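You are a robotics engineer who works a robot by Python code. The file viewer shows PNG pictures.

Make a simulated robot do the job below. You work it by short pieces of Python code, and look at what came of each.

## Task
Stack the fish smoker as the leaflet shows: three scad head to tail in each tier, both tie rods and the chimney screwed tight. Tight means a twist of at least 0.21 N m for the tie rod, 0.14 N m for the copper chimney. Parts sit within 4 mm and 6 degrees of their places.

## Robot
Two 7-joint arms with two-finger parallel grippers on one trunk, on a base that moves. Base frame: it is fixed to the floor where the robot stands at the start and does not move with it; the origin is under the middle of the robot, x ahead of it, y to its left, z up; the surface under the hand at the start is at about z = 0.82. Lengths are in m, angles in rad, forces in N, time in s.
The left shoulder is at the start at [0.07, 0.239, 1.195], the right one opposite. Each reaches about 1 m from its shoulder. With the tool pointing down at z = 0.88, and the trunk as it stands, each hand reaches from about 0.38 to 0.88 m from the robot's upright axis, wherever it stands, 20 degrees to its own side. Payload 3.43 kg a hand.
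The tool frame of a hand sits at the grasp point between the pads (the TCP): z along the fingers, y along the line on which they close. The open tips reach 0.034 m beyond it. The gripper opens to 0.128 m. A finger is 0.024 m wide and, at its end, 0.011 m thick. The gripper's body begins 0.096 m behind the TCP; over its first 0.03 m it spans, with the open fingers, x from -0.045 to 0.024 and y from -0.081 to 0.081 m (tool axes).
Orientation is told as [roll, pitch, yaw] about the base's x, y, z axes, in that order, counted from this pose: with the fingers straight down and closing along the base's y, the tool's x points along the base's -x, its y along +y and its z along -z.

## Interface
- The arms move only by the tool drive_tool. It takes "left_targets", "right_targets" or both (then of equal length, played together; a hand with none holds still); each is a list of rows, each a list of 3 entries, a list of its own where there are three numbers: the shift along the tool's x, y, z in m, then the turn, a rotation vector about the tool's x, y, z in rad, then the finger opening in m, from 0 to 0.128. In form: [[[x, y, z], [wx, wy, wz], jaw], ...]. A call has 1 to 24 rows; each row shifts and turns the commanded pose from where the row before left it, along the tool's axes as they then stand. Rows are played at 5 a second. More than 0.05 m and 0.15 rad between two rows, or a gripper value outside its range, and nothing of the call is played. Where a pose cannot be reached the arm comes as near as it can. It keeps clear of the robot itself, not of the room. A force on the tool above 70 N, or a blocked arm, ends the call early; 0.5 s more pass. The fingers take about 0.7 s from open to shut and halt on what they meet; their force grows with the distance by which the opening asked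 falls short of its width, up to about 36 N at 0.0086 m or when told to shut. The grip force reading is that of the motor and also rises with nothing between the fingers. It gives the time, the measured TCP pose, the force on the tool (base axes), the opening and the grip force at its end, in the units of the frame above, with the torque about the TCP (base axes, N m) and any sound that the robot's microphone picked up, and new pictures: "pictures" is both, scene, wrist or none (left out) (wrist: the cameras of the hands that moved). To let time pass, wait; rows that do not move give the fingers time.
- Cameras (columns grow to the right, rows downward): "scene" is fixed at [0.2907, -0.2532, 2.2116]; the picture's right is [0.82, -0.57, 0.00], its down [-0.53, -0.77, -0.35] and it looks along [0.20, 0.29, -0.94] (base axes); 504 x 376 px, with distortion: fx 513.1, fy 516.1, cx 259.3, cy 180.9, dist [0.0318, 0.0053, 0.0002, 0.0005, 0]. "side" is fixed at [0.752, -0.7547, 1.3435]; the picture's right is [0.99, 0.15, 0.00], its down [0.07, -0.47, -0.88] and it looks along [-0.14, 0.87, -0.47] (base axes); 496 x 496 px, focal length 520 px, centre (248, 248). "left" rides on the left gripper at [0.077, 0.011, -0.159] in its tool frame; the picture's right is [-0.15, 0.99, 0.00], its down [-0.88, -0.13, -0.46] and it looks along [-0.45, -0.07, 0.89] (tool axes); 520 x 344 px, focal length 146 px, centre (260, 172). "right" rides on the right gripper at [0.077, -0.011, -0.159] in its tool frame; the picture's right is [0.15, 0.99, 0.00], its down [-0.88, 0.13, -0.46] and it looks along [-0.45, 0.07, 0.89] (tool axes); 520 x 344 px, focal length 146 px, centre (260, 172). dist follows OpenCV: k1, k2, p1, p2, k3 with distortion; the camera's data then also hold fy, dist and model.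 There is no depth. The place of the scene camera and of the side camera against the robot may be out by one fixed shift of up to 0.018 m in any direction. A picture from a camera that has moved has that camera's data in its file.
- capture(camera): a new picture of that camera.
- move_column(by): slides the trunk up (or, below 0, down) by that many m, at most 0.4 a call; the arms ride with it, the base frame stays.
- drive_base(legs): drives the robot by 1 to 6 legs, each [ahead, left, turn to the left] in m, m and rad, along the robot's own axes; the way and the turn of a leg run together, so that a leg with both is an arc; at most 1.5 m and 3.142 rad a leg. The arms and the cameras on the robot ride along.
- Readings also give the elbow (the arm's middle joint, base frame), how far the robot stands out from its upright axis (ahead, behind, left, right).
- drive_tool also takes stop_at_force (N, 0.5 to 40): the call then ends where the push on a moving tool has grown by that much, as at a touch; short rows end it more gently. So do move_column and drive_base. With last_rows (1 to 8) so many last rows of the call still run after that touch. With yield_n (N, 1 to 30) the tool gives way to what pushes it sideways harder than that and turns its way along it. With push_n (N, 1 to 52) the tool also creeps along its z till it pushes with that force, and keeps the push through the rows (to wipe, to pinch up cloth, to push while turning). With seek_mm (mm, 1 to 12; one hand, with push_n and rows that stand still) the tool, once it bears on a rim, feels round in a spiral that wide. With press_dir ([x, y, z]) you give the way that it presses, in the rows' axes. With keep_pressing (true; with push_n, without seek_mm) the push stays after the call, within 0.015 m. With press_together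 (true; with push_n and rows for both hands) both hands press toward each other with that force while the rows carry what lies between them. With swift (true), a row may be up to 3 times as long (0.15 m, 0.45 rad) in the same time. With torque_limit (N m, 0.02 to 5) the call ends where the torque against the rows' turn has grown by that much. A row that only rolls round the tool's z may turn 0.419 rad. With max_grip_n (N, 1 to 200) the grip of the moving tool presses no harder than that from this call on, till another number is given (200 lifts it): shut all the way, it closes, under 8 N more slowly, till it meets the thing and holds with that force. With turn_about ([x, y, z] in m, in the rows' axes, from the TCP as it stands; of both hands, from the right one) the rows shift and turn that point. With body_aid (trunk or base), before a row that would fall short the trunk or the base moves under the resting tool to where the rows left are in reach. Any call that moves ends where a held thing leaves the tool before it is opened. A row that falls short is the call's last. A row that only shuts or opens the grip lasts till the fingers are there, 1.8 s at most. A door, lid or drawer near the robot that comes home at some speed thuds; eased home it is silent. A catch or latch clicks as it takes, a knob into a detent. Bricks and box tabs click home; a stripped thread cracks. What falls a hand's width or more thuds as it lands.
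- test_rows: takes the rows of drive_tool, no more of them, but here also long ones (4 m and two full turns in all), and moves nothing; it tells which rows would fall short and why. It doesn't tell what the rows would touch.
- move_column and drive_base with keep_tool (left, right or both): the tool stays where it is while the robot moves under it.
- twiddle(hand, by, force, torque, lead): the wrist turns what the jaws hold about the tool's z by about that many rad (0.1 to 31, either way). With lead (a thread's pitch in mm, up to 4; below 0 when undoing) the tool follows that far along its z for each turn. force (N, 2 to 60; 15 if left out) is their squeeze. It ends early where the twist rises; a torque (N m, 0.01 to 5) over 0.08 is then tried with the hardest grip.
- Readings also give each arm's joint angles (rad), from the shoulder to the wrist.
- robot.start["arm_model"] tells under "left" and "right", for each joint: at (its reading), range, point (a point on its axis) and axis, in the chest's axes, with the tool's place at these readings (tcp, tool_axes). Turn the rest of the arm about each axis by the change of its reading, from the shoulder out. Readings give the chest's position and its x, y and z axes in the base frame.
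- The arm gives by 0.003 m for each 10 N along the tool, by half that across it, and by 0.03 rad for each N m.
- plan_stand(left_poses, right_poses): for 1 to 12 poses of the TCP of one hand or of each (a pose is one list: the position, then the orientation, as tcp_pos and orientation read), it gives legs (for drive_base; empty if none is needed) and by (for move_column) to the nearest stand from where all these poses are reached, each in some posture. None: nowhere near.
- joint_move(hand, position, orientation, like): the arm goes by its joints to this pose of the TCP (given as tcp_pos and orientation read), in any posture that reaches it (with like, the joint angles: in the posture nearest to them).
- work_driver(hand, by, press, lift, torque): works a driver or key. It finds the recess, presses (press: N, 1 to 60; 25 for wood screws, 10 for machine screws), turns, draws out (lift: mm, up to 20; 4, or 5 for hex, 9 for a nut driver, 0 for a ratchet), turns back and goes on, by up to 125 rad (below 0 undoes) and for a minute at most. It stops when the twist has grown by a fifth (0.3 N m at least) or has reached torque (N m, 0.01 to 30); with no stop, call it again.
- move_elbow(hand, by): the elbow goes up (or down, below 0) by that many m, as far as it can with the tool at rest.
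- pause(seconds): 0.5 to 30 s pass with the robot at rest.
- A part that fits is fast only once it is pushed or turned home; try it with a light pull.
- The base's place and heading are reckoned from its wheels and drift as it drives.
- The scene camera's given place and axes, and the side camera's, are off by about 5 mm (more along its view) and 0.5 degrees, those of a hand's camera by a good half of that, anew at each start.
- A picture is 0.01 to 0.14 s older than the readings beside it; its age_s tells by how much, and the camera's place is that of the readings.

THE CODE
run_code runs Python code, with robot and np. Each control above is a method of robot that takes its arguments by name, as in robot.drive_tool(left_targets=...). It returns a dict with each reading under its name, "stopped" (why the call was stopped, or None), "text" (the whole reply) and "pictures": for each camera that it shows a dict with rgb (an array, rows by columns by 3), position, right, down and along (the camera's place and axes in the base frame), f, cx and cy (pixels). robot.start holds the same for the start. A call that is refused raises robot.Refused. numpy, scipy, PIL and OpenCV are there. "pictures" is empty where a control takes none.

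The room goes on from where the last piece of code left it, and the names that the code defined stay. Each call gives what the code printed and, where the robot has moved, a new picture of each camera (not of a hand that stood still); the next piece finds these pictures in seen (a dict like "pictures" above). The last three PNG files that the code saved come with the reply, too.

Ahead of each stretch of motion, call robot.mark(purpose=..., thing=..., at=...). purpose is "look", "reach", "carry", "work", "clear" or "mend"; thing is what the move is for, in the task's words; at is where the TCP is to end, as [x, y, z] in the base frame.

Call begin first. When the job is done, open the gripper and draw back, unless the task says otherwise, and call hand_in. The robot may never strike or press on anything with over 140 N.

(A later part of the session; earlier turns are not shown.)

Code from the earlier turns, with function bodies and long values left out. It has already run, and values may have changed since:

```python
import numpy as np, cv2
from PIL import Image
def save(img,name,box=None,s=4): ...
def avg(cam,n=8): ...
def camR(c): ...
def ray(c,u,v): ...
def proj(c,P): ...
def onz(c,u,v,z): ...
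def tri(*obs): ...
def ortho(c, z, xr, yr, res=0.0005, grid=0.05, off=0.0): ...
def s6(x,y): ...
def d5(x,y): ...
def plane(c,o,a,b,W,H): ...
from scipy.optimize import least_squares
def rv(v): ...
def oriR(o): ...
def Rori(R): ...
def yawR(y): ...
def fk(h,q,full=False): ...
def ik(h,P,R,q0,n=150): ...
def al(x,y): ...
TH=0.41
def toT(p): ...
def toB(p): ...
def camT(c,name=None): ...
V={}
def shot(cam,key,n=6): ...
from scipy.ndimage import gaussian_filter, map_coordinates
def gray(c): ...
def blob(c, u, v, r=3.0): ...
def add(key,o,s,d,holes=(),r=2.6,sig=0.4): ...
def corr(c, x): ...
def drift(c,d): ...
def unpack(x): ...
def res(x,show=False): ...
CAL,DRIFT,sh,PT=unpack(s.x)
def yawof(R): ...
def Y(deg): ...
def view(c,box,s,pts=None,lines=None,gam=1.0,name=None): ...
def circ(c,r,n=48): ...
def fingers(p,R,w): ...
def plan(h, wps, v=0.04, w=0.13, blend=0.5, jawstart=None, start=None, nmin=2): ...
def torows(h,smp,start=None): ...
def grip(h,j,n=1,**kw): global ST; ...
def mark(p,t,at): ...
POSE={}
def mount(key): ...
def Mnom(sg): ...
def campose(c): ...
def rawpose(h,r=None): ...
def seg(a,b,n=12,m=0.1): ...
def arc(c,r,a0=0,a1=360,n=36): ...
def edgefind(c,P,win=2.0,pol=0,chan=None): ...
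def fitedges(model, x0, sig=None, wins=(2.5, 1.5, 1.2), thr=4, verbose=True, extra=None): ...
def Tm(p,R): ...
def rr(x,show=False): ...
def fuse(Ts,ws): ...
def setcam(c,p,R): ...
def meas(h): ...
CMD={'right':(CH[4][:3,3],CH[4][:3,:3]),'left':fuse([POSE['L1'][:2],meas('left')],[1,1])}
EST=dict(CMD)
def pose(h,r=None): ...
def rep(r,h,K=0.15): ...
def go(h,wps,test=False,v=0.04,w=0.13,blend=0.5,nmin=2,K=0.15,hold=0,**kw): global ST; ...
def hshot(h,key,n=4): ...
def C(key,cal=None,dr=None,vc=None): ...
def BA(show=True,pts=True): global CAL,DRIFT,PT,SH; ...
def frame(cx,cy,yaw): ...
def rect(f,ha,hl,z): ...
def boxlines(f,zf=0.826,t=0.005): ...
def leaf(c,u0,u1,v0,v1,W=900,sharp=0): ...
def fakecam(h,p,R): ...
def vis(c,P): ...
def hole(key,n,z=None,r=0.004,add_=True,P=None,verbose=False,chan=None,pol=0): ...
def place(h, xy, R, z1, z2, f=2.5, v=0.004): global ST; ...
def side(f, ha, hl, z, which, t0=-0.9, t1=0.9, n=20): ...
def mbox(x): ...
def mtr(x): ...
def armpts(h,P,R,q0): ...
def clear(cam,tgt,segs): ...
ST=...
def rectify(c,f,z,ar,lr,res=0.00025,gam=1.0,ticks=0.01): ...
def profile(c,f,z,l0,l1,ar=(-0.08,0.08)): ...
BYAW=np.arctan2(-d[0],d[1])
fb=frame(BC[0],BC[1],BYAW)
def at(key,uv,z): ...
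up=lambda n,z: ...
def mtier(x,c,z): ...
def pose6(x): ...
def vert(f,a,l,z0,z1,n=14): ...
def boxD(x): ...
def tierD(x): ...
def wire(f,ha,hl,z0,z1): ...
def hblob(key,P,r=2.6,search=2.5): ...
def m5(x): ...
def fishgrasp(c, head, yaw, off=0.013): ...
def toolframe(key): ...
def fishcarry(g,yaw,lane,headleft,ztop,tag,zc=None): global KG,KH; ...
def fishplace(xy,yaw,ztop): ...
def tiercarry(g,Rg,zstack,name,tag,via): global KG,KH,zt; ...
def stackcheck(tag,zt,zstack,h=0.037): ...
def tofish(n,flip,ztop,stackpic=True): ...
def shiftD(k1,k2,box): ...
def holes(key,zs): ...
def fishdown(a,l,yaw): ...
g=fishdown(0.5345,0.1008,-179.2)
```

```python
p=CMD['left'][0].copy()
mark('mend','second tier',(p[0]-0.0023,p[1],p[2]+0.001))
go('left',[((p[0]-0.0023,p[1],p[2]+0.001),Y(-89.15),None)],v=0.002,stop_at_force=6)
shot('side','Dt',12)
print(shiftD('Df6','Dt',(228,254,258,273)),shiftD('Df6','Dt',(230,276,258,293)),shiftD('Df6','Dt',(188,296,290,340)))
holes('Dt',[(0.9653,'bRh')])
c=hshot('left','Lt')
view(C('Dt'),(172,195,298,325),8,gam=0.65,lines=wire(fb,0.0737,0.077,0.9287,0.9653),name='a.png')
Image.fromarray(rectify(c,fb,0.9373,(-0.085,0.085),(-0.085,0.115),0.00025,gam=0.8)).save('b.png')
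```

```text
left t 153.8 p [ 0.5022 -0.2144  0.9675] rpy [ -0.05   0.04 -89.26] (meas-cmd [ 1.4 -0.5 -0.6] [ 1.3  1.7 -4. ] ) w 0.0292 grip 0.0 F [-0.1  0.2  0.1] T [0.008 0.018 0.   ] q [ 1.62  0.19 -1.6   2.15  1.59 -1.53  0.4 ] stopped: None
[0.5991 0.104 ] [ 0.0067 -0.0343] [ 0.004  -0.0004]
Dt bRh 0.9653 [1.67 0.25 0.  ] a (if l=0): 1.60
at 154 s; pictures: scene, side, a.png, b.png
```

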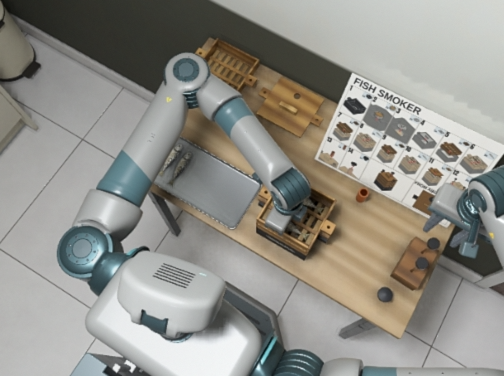

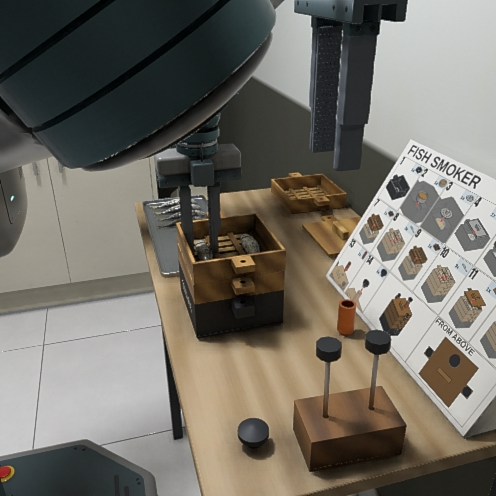

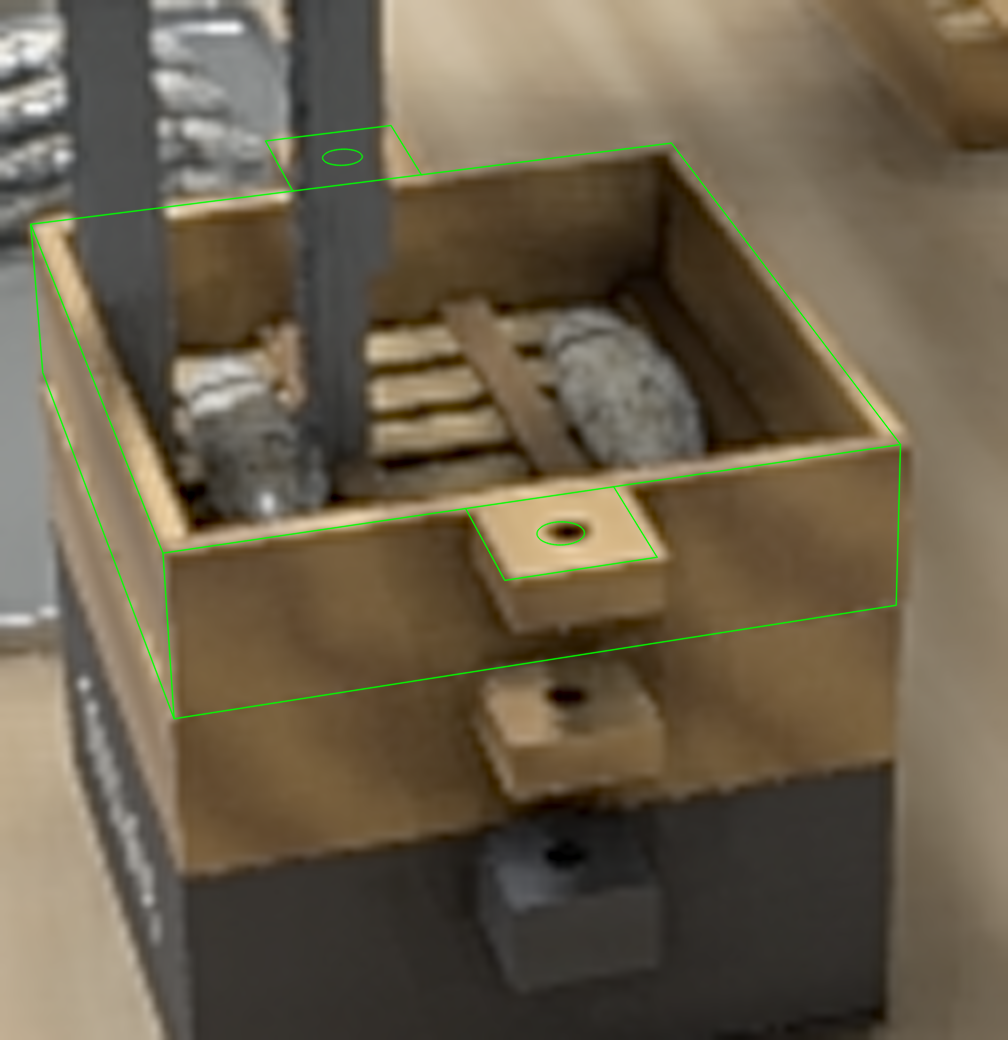

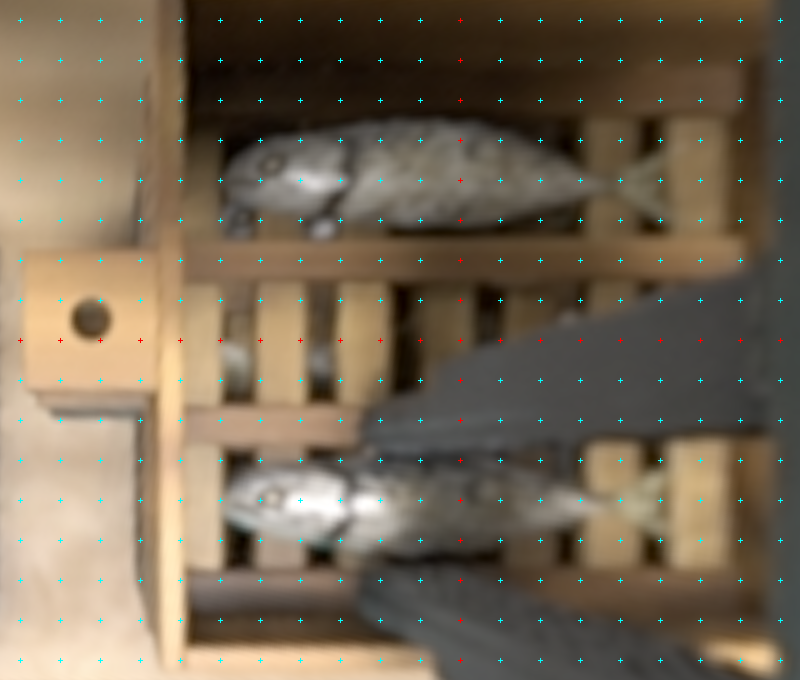

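```python
import inspect
c=hshot('left','Lt'); shot('side','Dt',12); shot('scene','St',8)
holes('Dt',[(0.9653,'bRh'),(0.9653,'bLh')])
Image.fromarray(np.hstack([rectify(c,fb,0.9653,(-0.095,0.095),(-0.105,0.105),0.0003,gam=0.8),rectify(C('St'),fb,0.9653,(-0.095,0.095),(-0.105,0.105),0.0003,gam=0.8)])).save('a.png')
view(C('Dt'),(172,165,298,345),6,gam=0.65,name='b.png')
Image.fromarray(V['St']['rgb']).save('c.png')
```

```text
Dt bRh 0.9653 [1.66 0.25 0.  ] a (if l=0): 1.59
Dt bLh 0.9653 [-4.88 -2.47  0.  ] a (if l=0): -4.39
at 154 s; pictures: a.png, b.png, c.png
```

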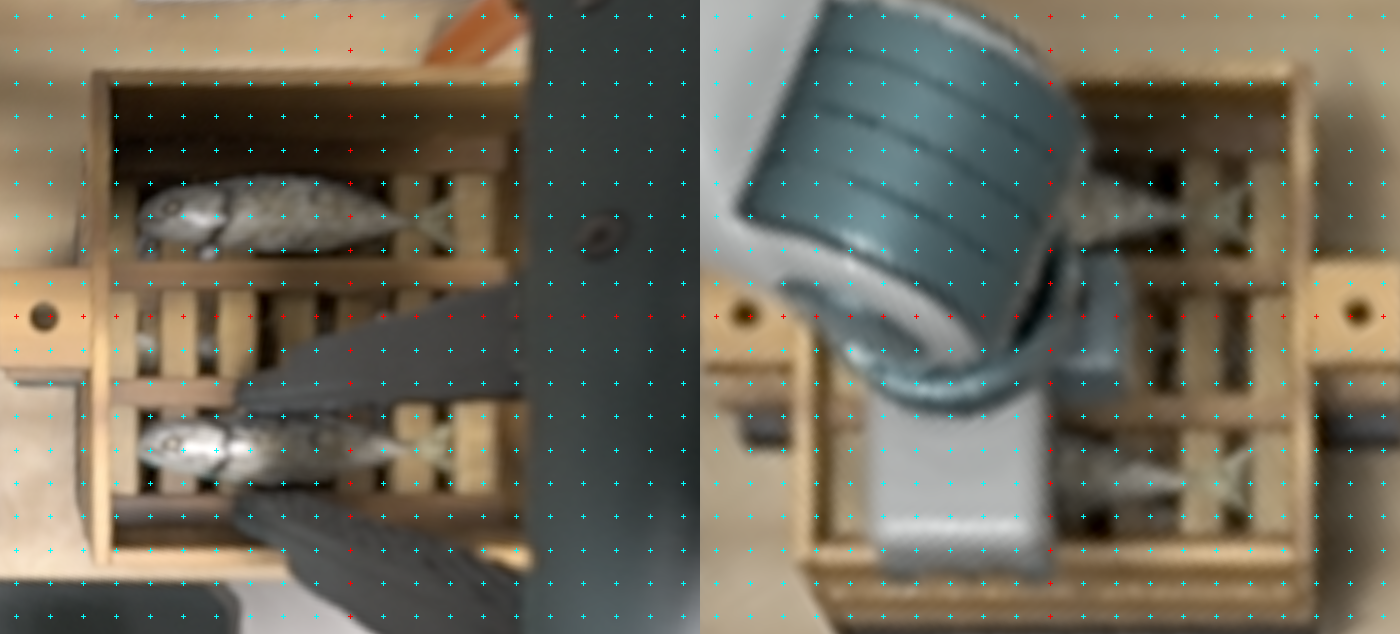

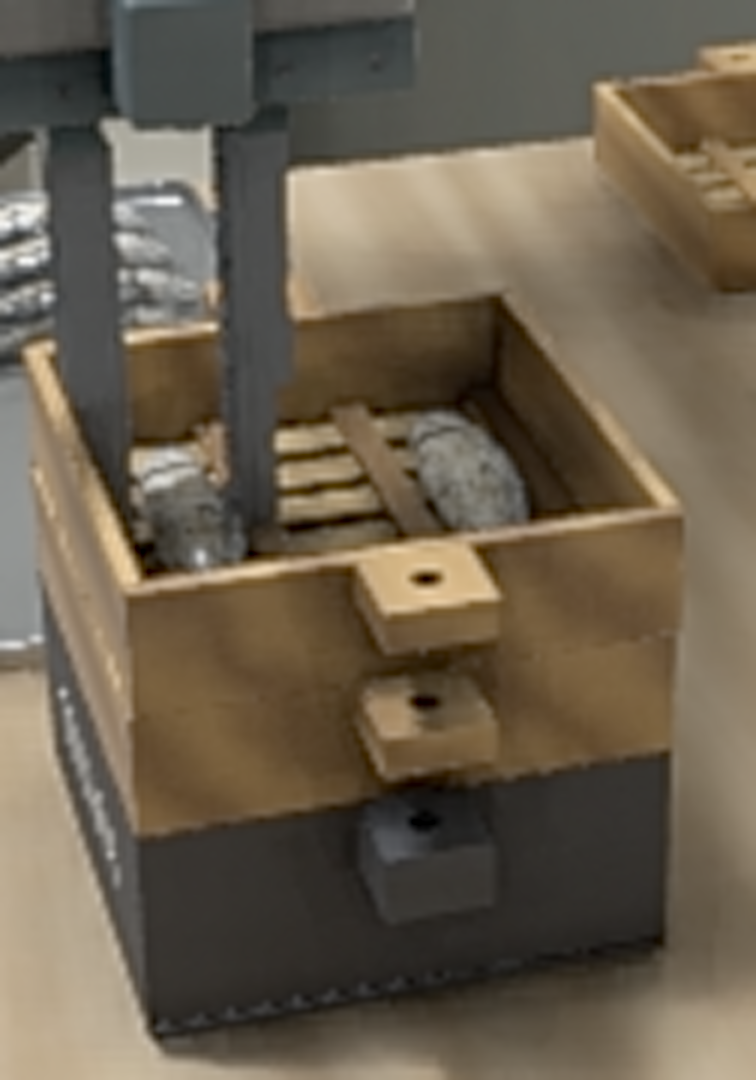

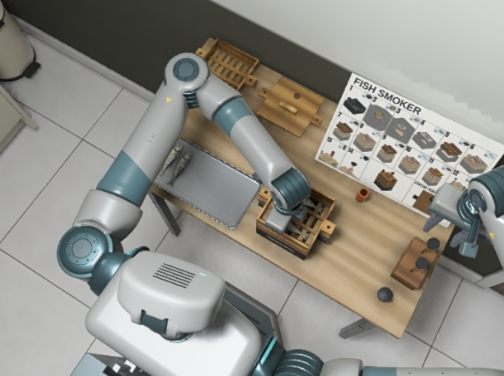

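```python
mark('mend','tier',CMD['left'][0])
grip('left',0.0327)
c=hshot('left','Lt2'); shot('side','Dt2',12); shot('scene','St2',8)
holes('Dt2',[(0.9653,'bRh'),(0.9287,'bRh'),(0.892,'bRh')])
holes('Dt',[(0.9653,'bRh'),(0.9287,'bRh'),(0.892,'bRh')])
for k in ('St','St2'):
    for n in ('bLh','bRh'):
        print(k,n,((at(k,hblob(k,up(n,0.9653),r=2.4),0.9653)-up(n,0.9653))*1000).round(2))
Image.fromarray(np.hstack([rectify(c,fb,0.9653,(-0.095,0.095),(-0.105,0.105),0.0003,gam=0.8),rectify(C('St2'),fb,0.9653,(-0.095,0.095),(-0.105,0.105),0.0003,gam=0.8)])).save('a.png')
view(C('Dt2'),(172,165,298,345),6,gam=0.65,name='b.png')
```

```text
left t 154.5 p [ 0.5019 -0.2143  0.9678] rpy [  0.09   0.24 -89.04] (meas-cmd [ 0.5 -0.   0.2] [ 8.1 -3.5  5.2] ) w 0.0324 grip 0.0 F [-0.5  0.6  0.4] T [ 0.018 -0.008 -0.04 ] q [ 1.62  0.19 -1.61  2.16  1.59 -1.53  0.42] stopped: None
Dt2 bRh 0.9653 [0.75 0.46 0.  ] a (if l=0): 0.63
Dt2 bRh 0.9287 [1.43 1.2  0.  ] a (if l=0): 1.12
Dt2 bRh 0.892 [ 0.58  0.99 -0.  ] a (if l=0): 0.33
Dt bRh 0.9653 [1.66 0.25 0.  ] a (if l=0): 1.59
Dt bRh 0.9287 [1.25 0.58 0.  ] a (if l=0): 1.10
Dt bRh 0.892 [0.43 0.89 0.  ] a (if l=0): 0.20
St bLh [ 0.64 -0.54  0.  ]
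St bRh [ 1.04 -0.68  0.  ]
St2 bLh [-0.46 -0.51  0.  ]
St2 bRh [ 0.61 -0.54  0.  ]
at 154 s; pictures: scene, side, a.png, b.png
```

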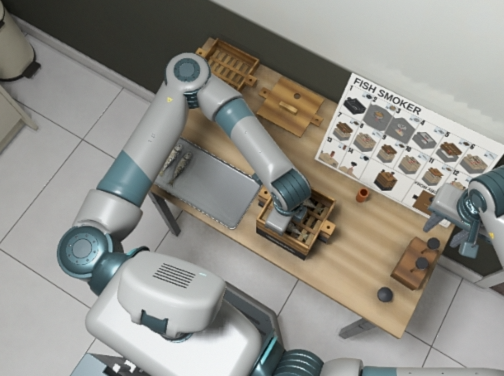

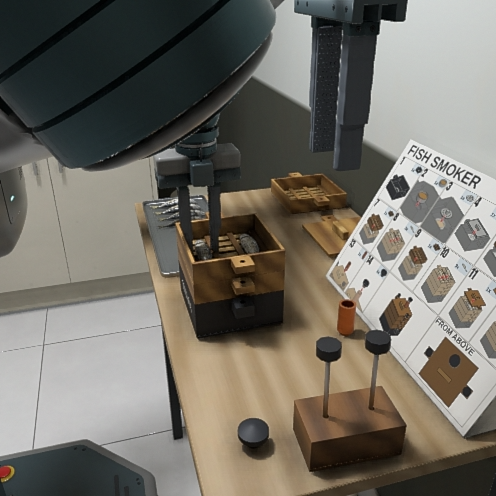

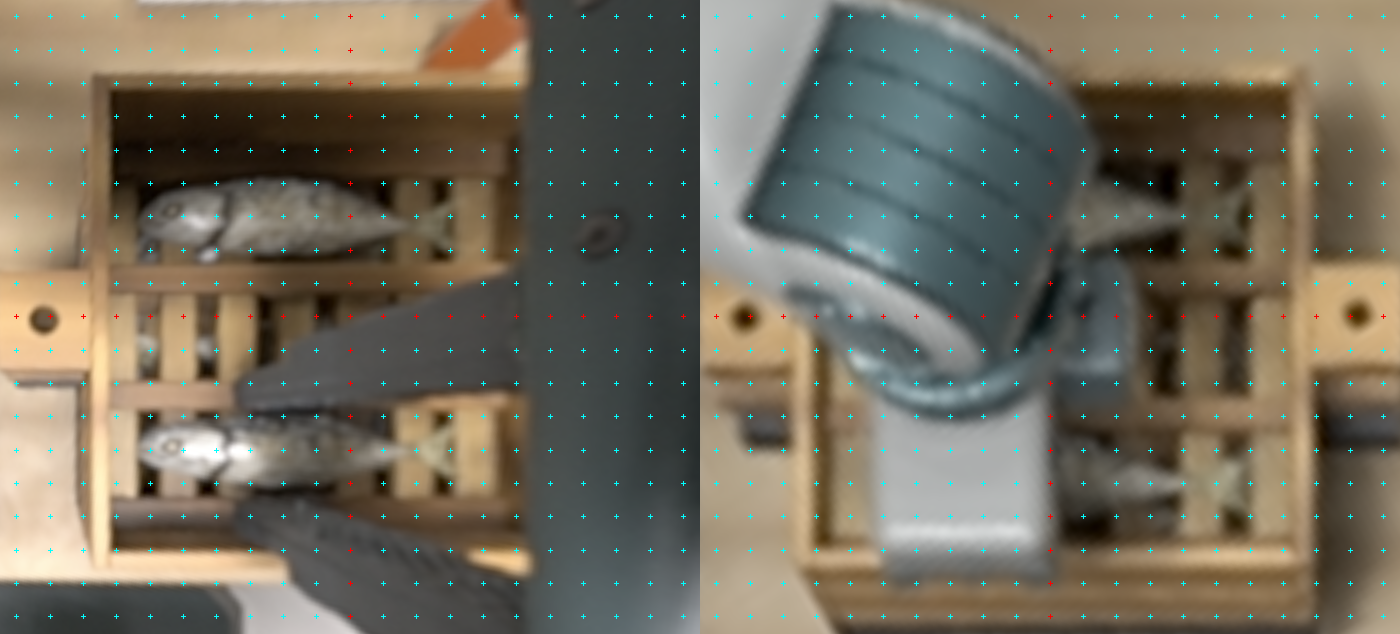

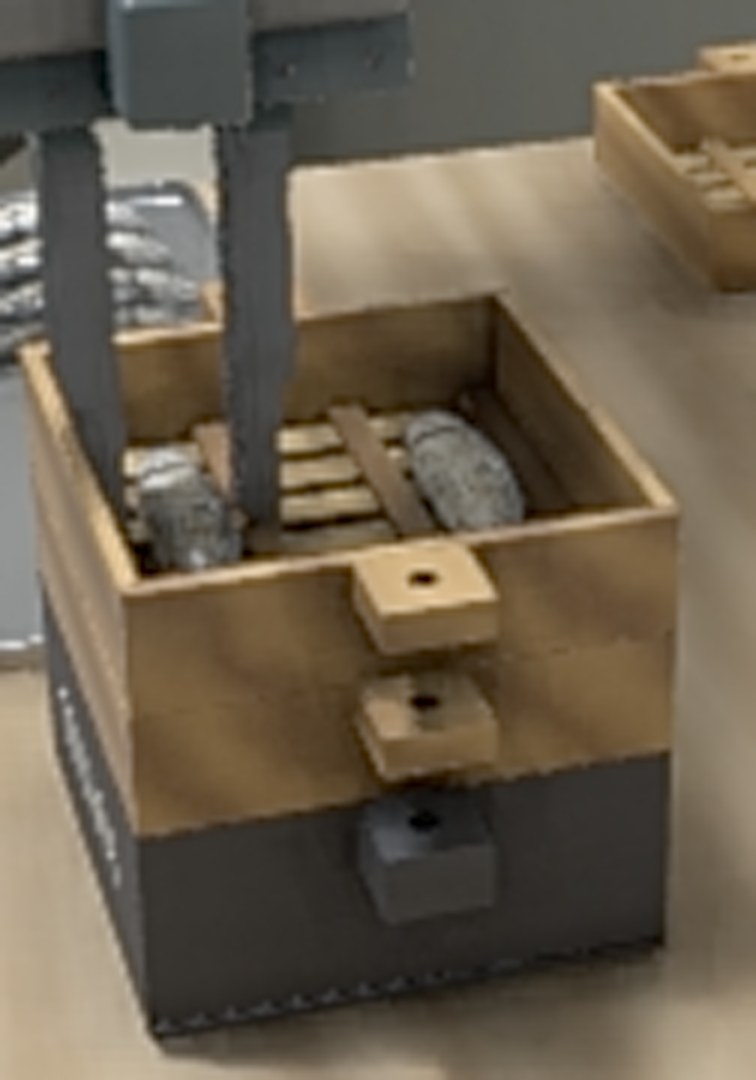

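```python
p,R=CMD['left']
mark('clear','scad',(p[0]+0.002,p[1],p[2]+0.036))
go('left',[((p[0]+0.0015,p[1],p[2]+0.004),R,None),((p[0]+0.002,p[1],p[2]+0.034),R,None)],v=0.012)
tofish(4,False,0.9653)
holes('Df4',[(0.9653,'bRh')])
for n in ('bLh','bRh'):
    print(n,((at('Sf4',hblob('Sf4',up(n,0.9653),r=2.4),0.9653)-up(n,0.9653))*1000).round(2))
```

```text
left t 155.8 p [ 0.5034 -0.2149  1.0011] rpy [  0.15   0.19 -88.98] (meas-cmd [-0.8 -1.3 -1.4] [ 4.1 -4.7  5.4] ) w 0.0324 grip 0.1 F [-0.  -0.1  0.2] T [0.   0.   0.03] q [ 1.67  0.19 -1.55  2.15  1.66 -1.56  0.41] stopped: None
left t 161.1 p [0.5287 0.1397 0.8904] rpy [0.09 0.06 1.75] (meas-cmd [-1.3 -0.6  0.7] [ 3.1  2.1 -1.7] ) w 0.0313 grip 0.1 F [-0.7 -0.1 -0.3] T [-0.001  0.022  0.   ] q [ 1.52  1.15 -1.72  2.34  1.42 -1.45  1.23] stopped: None
EST [0.5287 0.1397 0.8904] CMD [0.5291 0.1399 0.8901]
Df4 bRh 0.9653 [0.71 0.39 0.  ] a (if l=0): 0.61
bLh [-0.45 -0.66  0.  ]
bRh [ 0.53 -0.62  0.  ]
at 161 s; pictures: scene, left, side, a.png
```

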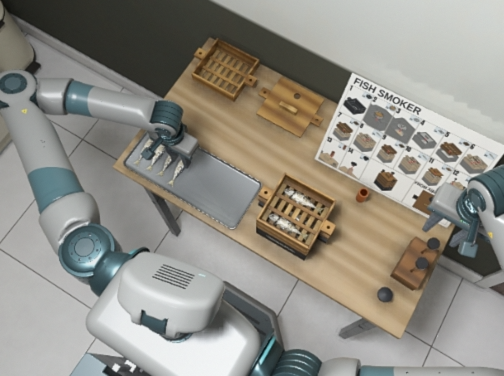

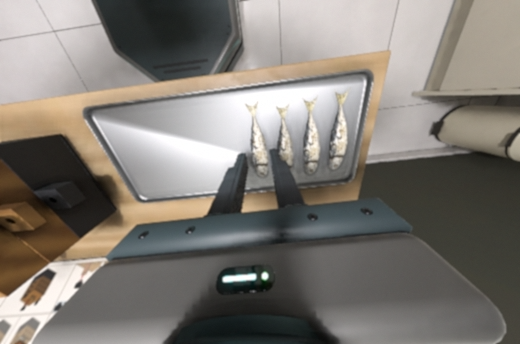

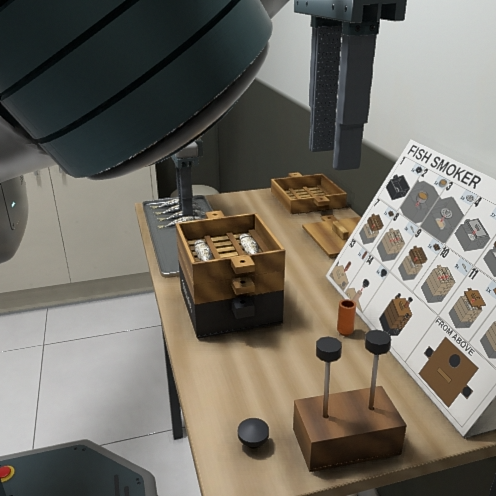

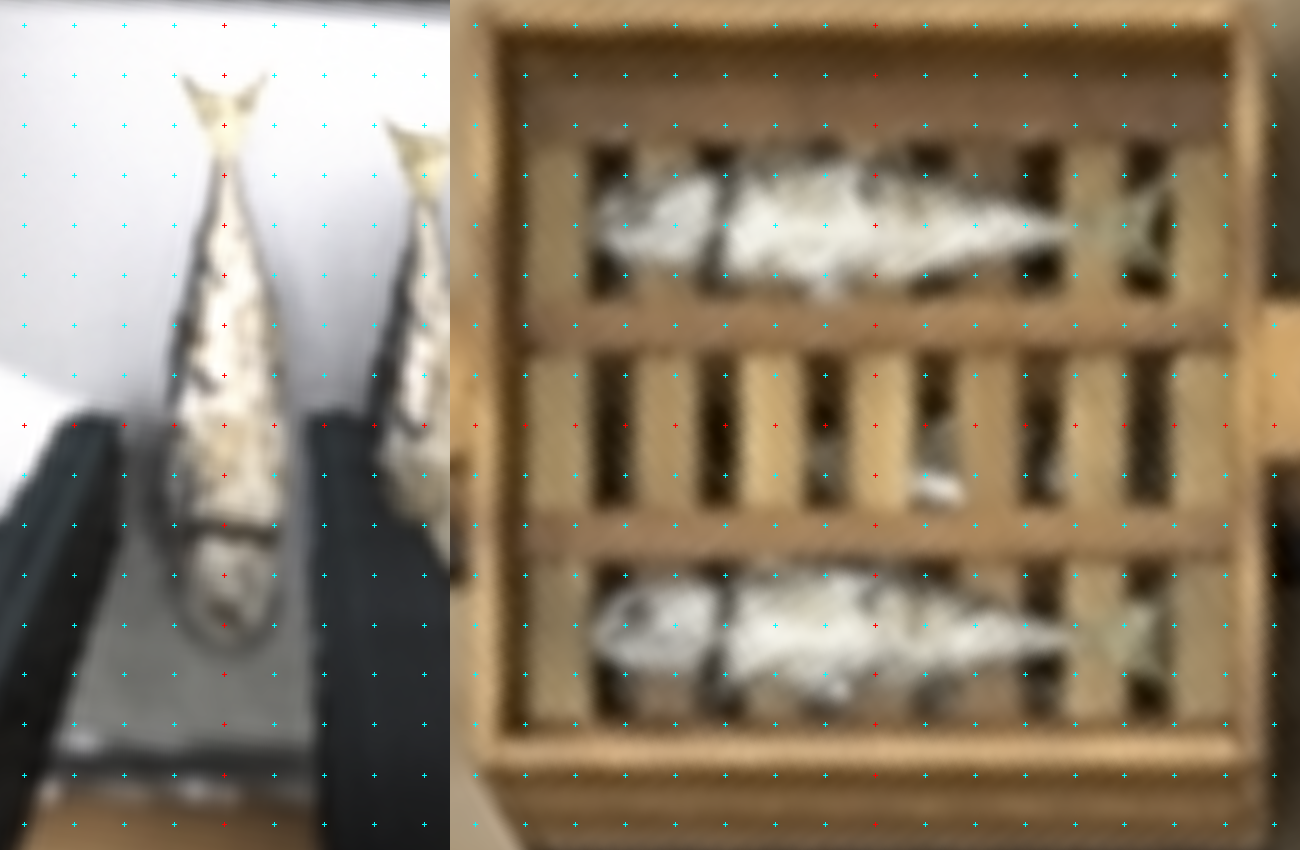

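```python
g=fishdown(0.5291,0.1400,1.8)
if g is not None:
    fishcarry(g,1.8,0,False,0.9653,'4')
```

```text
left t 163.0 p [0.5282 0.1404 0.8616] rpy [-0.14  0.05  1.71] (meas-cmd [-1.8  0.8 -0.4] [-5.1  1.6 -3.1] ) w 0.0313 grip 0.1 F [-0.8  0.6 -0.9] T [-0.004 -0.009 -0.02 ] q [ 1.46  1.15 -1.74  2.32  1.35 -1.4   1.22] stopped: None
left t 164.0 p [0.5287 0.1401 0.8616] rpy [-0.07 -0.02  1.72] (meas-cmd [-0.2 -0.  -0.3] [-0.8 -1.2 -1.8] ) w 0.0239 grip 6.1 F [ 0.8  0.3 -1.1] T [ 0.016 -0.039 -0.01 ] q [ 1.46  1.14 -1.74  2.32  1.34 -1.4   1.23] stopped: None
left t 168.4 p [ 0.5449 -0.2398  1.0011] rpy [ -0.04   0.06 -89.04] (meas-cmd [ 0.7  1.5 -0.3] [1.9 1.3 4. ] ) w 0.0239 grip 6.5 F [0.2 0.6 0.9] T [0.03 0.02 0.01] q [ 1.68  0.16 -1.56  1.99  1.68 -1.55  0.28] stopped: None
CMD [ 0.5446 -0.2403  1.0013] EST [ 0.5449 -0.2398  1.0011]
at 168 s; pictures: scene, left, side, a.png, b.png
```

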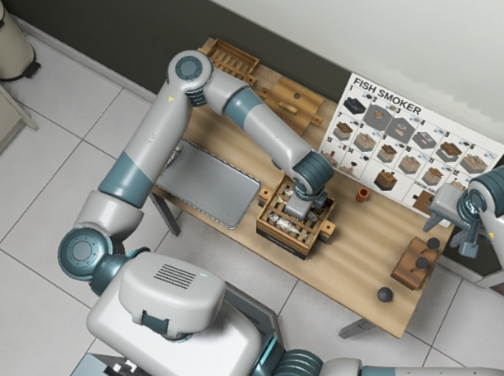

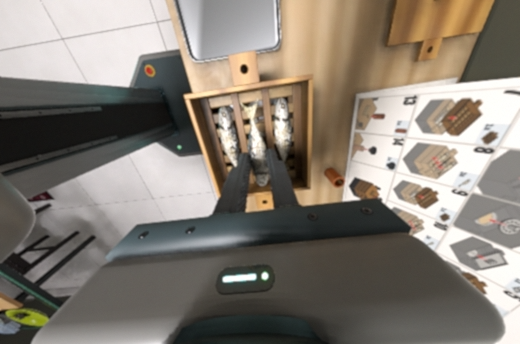

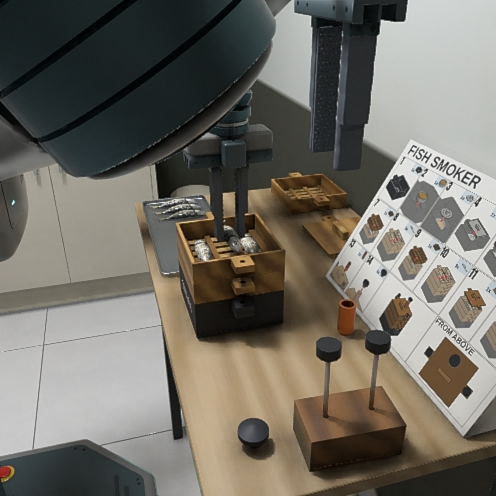

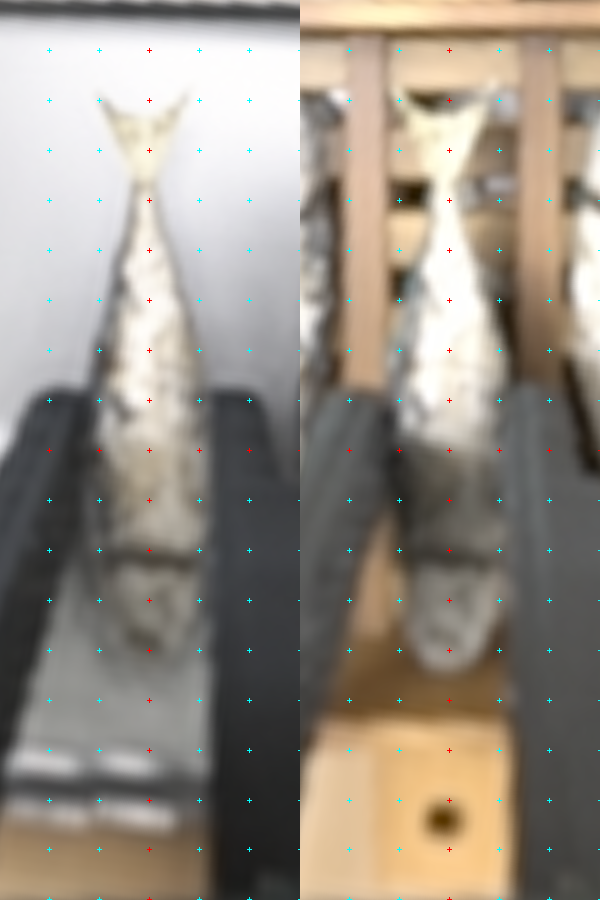

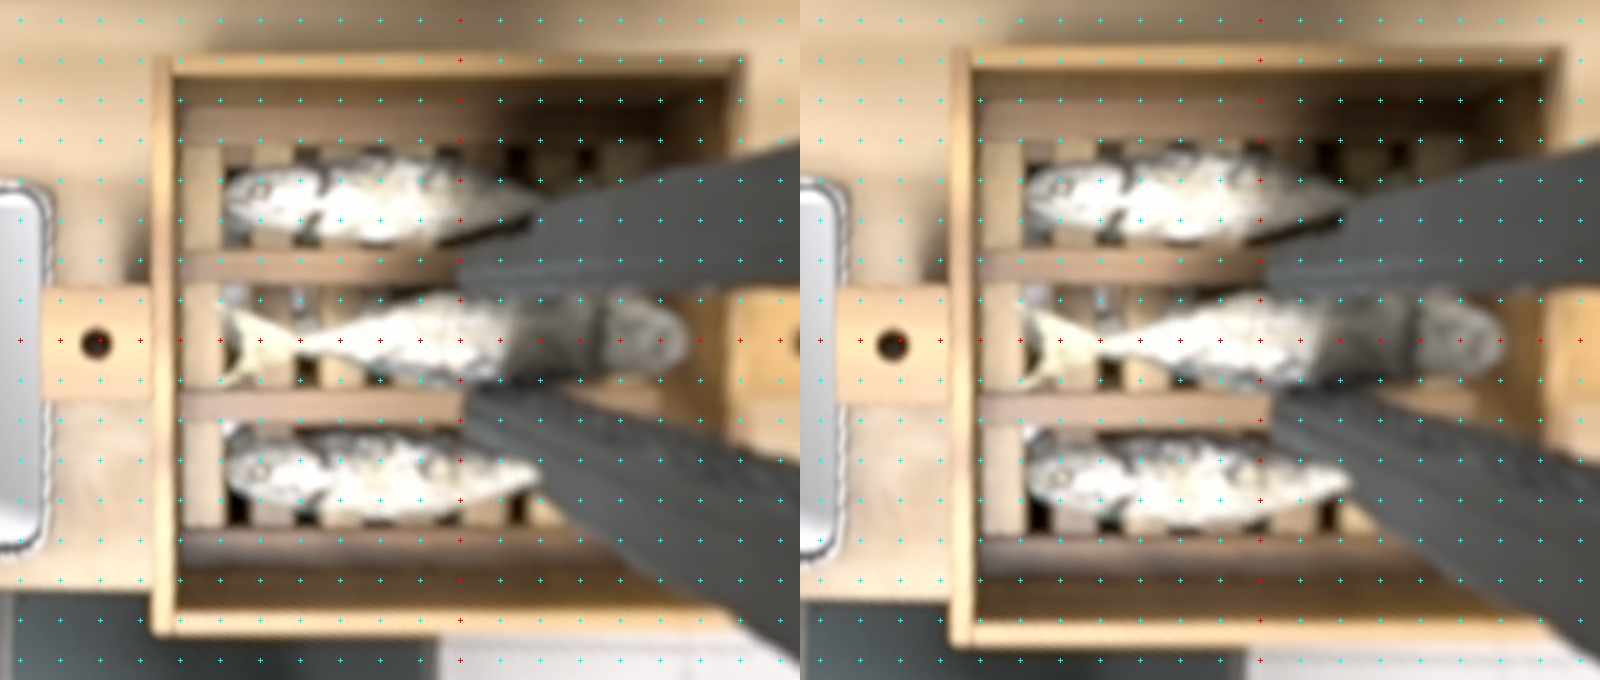

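```python
ok=fishplace((0.5445,-0.2420),-89.15,0.9653)
print(PT['CLh'],PT['CRh'])
for k in ('ALh','ARh','BLh','BRh'):
    if k in PT: print(k,PT[k])
print([k for k in POSE])
```

```text
left t 170.8 p [ 0.547  -0.243   0.9666] rpy [ -0.07   0.12 -88.99] (meas-cmd [ 2.5 -1.   3.3] [2.1 1.3 2.9] ) w 0.0239 grip 5.8 F [-0.6  0.3  0. ] T [0.013 0.005 0.04 ] q [ 1.63  0.15 -1.6   1.98  1.61 -1.52  0.28] stopped: stopped in row 8 (left hand): the force on the tool changed by as much as was asked; the commanded pose now lies on the row's line, as far along as the tool got
   ["stopped in row 8 (left hand): the force on the tool changed by as much as was asked; the commanded pose now lies on the row's line, as far along as the tool got"]
left t 171.1 p [ 0.5453 -0.2424  0.9668] rpy [ -0.04   0.08 -89.03] (meas-cmd [ 0.9 -0.5  0.4] [2.  1.2 3.4] ) w 0.0275 grip 0.0 F [ 0.  -0.2  0.1] T [0.012 0.028 0.03 ] q [ 1.63  0.15 -1.6   1.99  1.61 -1.52  0.28] stopped: None
[0.8562 0.2914 0.864 ] [0.8577 0.1081 0.8638]
ALh [0.6945 0.0557 0.8639]
ARh [ 0.6958 -0.1281  0.864 ]
BLh [0.6936 0.2907 0.8639]
BRh [0.6941 0.1068 0.8639]
['R1', 'L1', 'R0', 'L0', 'R2', 'R3', 'R4', 'R5', 'R6', 'R7', 'R8', 'R9', 'R10', 'R11', 'R12', 'R13', 'R14', 'L2', 'L3', 'L4', 'L5', 'L6', 'L7', 'L8', 'L9', 'L10', 'L11', 'L12', 'L13', 'Lg9', 'Lh9', 'L14', 'Lg7', 'Lh7', 'L15', 'LgB', 'LhB', 'L16', 'L17', 'LsB', 'Lf6', 'tmp', 'Lg6', 'Lh6', 'Lf5', 'Lg5', 'Lh5', 'Lt', 'Lt2', 'Lf4', 'Lg4', 'Lh4']
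at 171 s; pictures: scene, left, side
```

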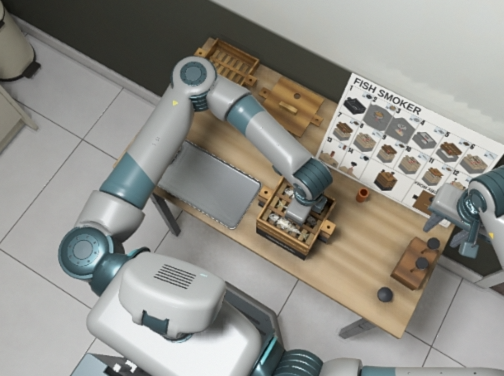

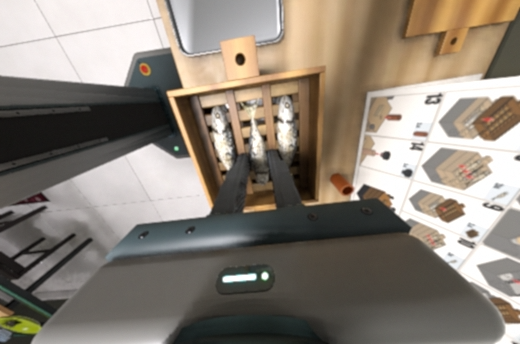

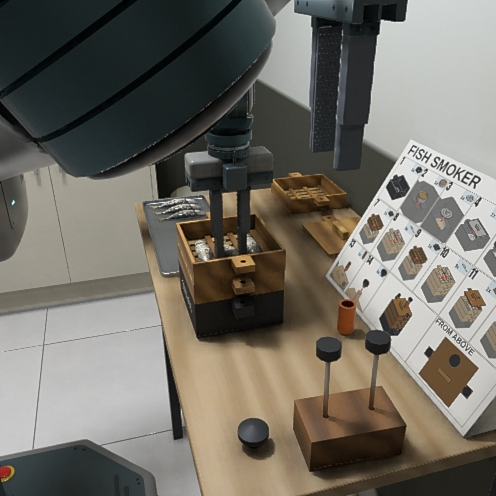

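```python
for k in ('LgB','L16','L17','LsB','LhB'): print(k,POSE[k][0],yawof(POSE[k][1]),POSE[k][2])
p,R=CMD['left']
gC=np.array([0.7856,0.1992,0.871]); RC=Y(-89.5)
wps=[((p[0],p[1],1.03),R,None),((0.74,0.13,1.0),RC,0.020),((gC[0],gC[1],0.945),RC,0.020),((gC[0],gC[1],0.912),RC,0.020)]
print(robot.plan_stand(left_poses=[list(toB(gC))+[0,0,np.radians(-89.5)+TH]])['text'])
mark('clear','scad',(p[0],p[1],1.03))
go('left',[((p[0],p[1],p[2]+0.022),R,None)],v=0.012)
mark('reach','tier',gC)
go('left',wps)
c=hshot('left','L18'); shot('scene','S18',8); shot('side','D18',8)
fC=frame(0.857,0.1998,np.radians(0.47)) if abs(BYAW)<0.1 else frame(0.857,0.1998,0.47)
print(BYAW)
Image.fromarray(np.hstack([rectify(c,fC,0.8639,(-0.1,0.1),(-0.11,0.11),0.0003),rectify(C('S18'),fb,0.9653-0.028,(-0.1,0.1),(-0.11,0.11),0.0003)])).save('a.png')
holes('D18',[(0.9653,'bRh')])
```

```text
LgB [0.619  0.1995 0.8712] [ -0.0272   0.0915 -89.7584] 0.0044
L16 [0.6206 0.1988 0.9105] [  0.043   -0.0929 -89.8121] 0.0222
L17 [0.6188 0.2    0.8996] [  0.0115   0.0555 -89.7364] 0.0044
LsB [ 0.4715 -0.228   0.973 ] [  0.0794   0.0359 -89.2144] 0.0044
LhB [ 0.4711 -0.2283  0.9895] [  0.0619  -0.0094 -89.2349] 0.0044
legs: [[0.075, 0.0, 0.0]]
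by: 0.0
left t 172.4 p [ 0.5453 -0.2425  0.9886] rpy [ -0.04   0.07 -89.02] (meas-cmd [ 0.6 -0.6  0. ] [1.2 0.7 2.7] ) w 0.0275 grip 0.0 F [ 0.2 -0.4  1.1] T [-0.016  0.039  0.05 ] q [ 1.66  0.15 -1.57  1.98  1.66 -1.55  0.28] stopped: None
left t 177.7 p [0.7865 0.1995 0.913 ] rpy [ -0.     0.01 -89.5 ] (meas-cmd [1.7 0.5 1.9] [0.5 0.  0.1] ) w 0.0203 grip 0.1 F [0.1 0.5 0.3] T [ 0.003  0.031 -0.02 ] q [ 1.51  0.83 -1.59  1.4   1.54 -1.5  -0.99] stopped: None
0.014819205338698184
D18 bRh 0.9653 [1.71 0.2  0.  ] a (if l=0): 1.66
at 178 s; pictures: scene, left, side, a.png
```

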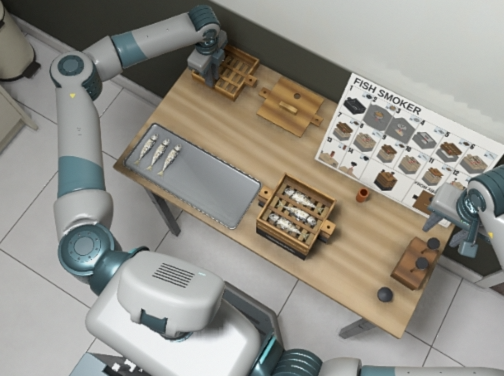

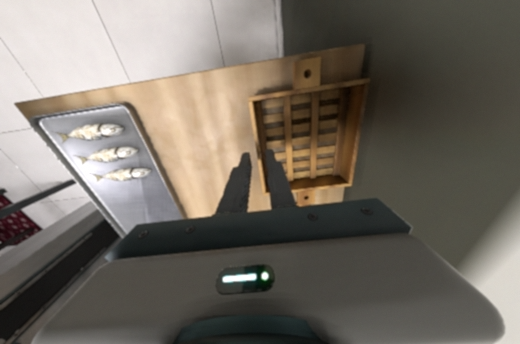

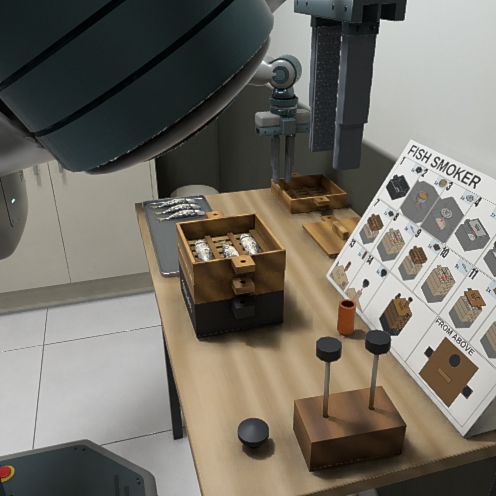

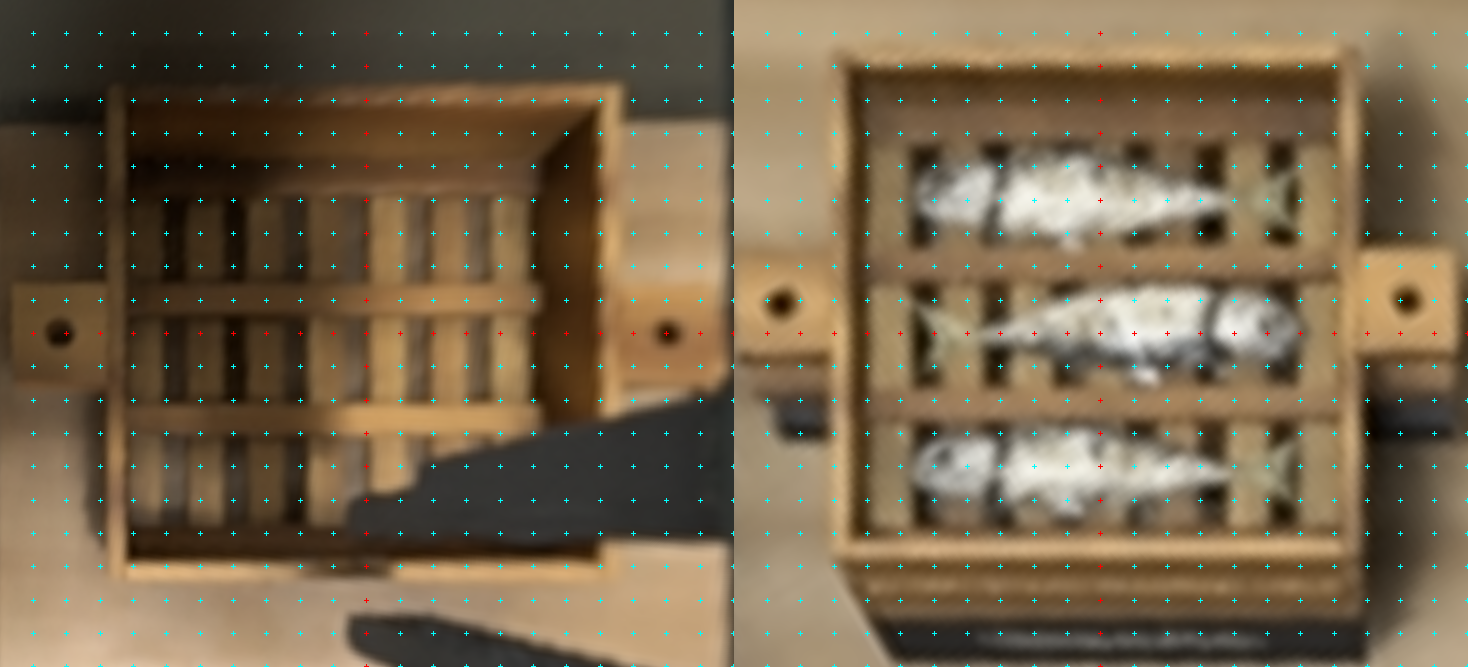

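```python
for k in ('Sf4','S18'):
    for n in ('bLh','bRh'):
        print(k,n,((at(k,hblob(k,up(n,0.9653),r=2.4),0.9653)-up(n,0.9653))*1000).round(2))
holes('D18',[(0.9653,'bRh'),(0.9287,'bRh'),(0.892,'bRh')])
holes('Df4',[(0.9653,'bRh'),(0.9287,'bRh'),(0.892,'bRh')])
for n in ('CLh','CRh'):
    P,r,uv=hole('L18',n,add_=False); print(n,P,r,(P-PT[n])*1000)
go('left',[(gC,RC,0.020)],v=0.015,test=True)
Image.fromarray(np.hstack([view(C(k),(172,205,298,345),6,gam=0.65) for k in ('Df4','D18')])).save('a.png')
for b in [(235,252,262,275),(232,278,262,297),(232,298,262,322),(268,245,292,270),(270,275,290,290)]:
    print(b,shiftD('Df4','D18',b))
```

```text
Sf4 bLh [-0.45 -0.66  0.  ]
Sf4 bRh [ 0.53 -0.62  0.  ]
S18 bLh [ 0.04 -0.68  0.  ]
S18 bRh [ 1.09 -0.69  0.  ]
D18 bRh 0.9653 [1.71 0.2  0.  ] a (if l=0): 1.66
D18 bRh 0.9287 [1.33 0.6  0.  ] a (if l=0): 1.18
D18 bRh 0.892 [0.51 0.9  0.  ] a (if l=0): 0.28
Df4 bRh 0.9653 [0.71 0.39 0.  ] a (if l=0): 0.61
Df4 bRh 0.9287 [1.43 1.22 0.  ] a (if l=0): 1.12
Df4 bRh 0.892 [ 0.6   1.09 -0.  ] a (if l=0): 0.32
CLh [0.8564 0.2919 0.864 ] 0.0040620208073669185 [0.25  0.577 0.   ]
CRh [0.8578 0.1092 0.8638] 0.0031355066439313667 [0.0601 1.0667 0.    ]
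4 every row is in reach
(235, 252, 262, 275) [ 0.0322 -0.013 ]
(232, 278, 262, 297) [ 0.0342 -0.0057]
(232, 298, 262, 322) [-0.0015  0.0028]
(268, 245, 292, 270) [ 0.2008 -0.0074]
(270, 275, 290, 290) [-0.0012 -0.0604]
at 178 s; pictures: scene, side, a.png
```

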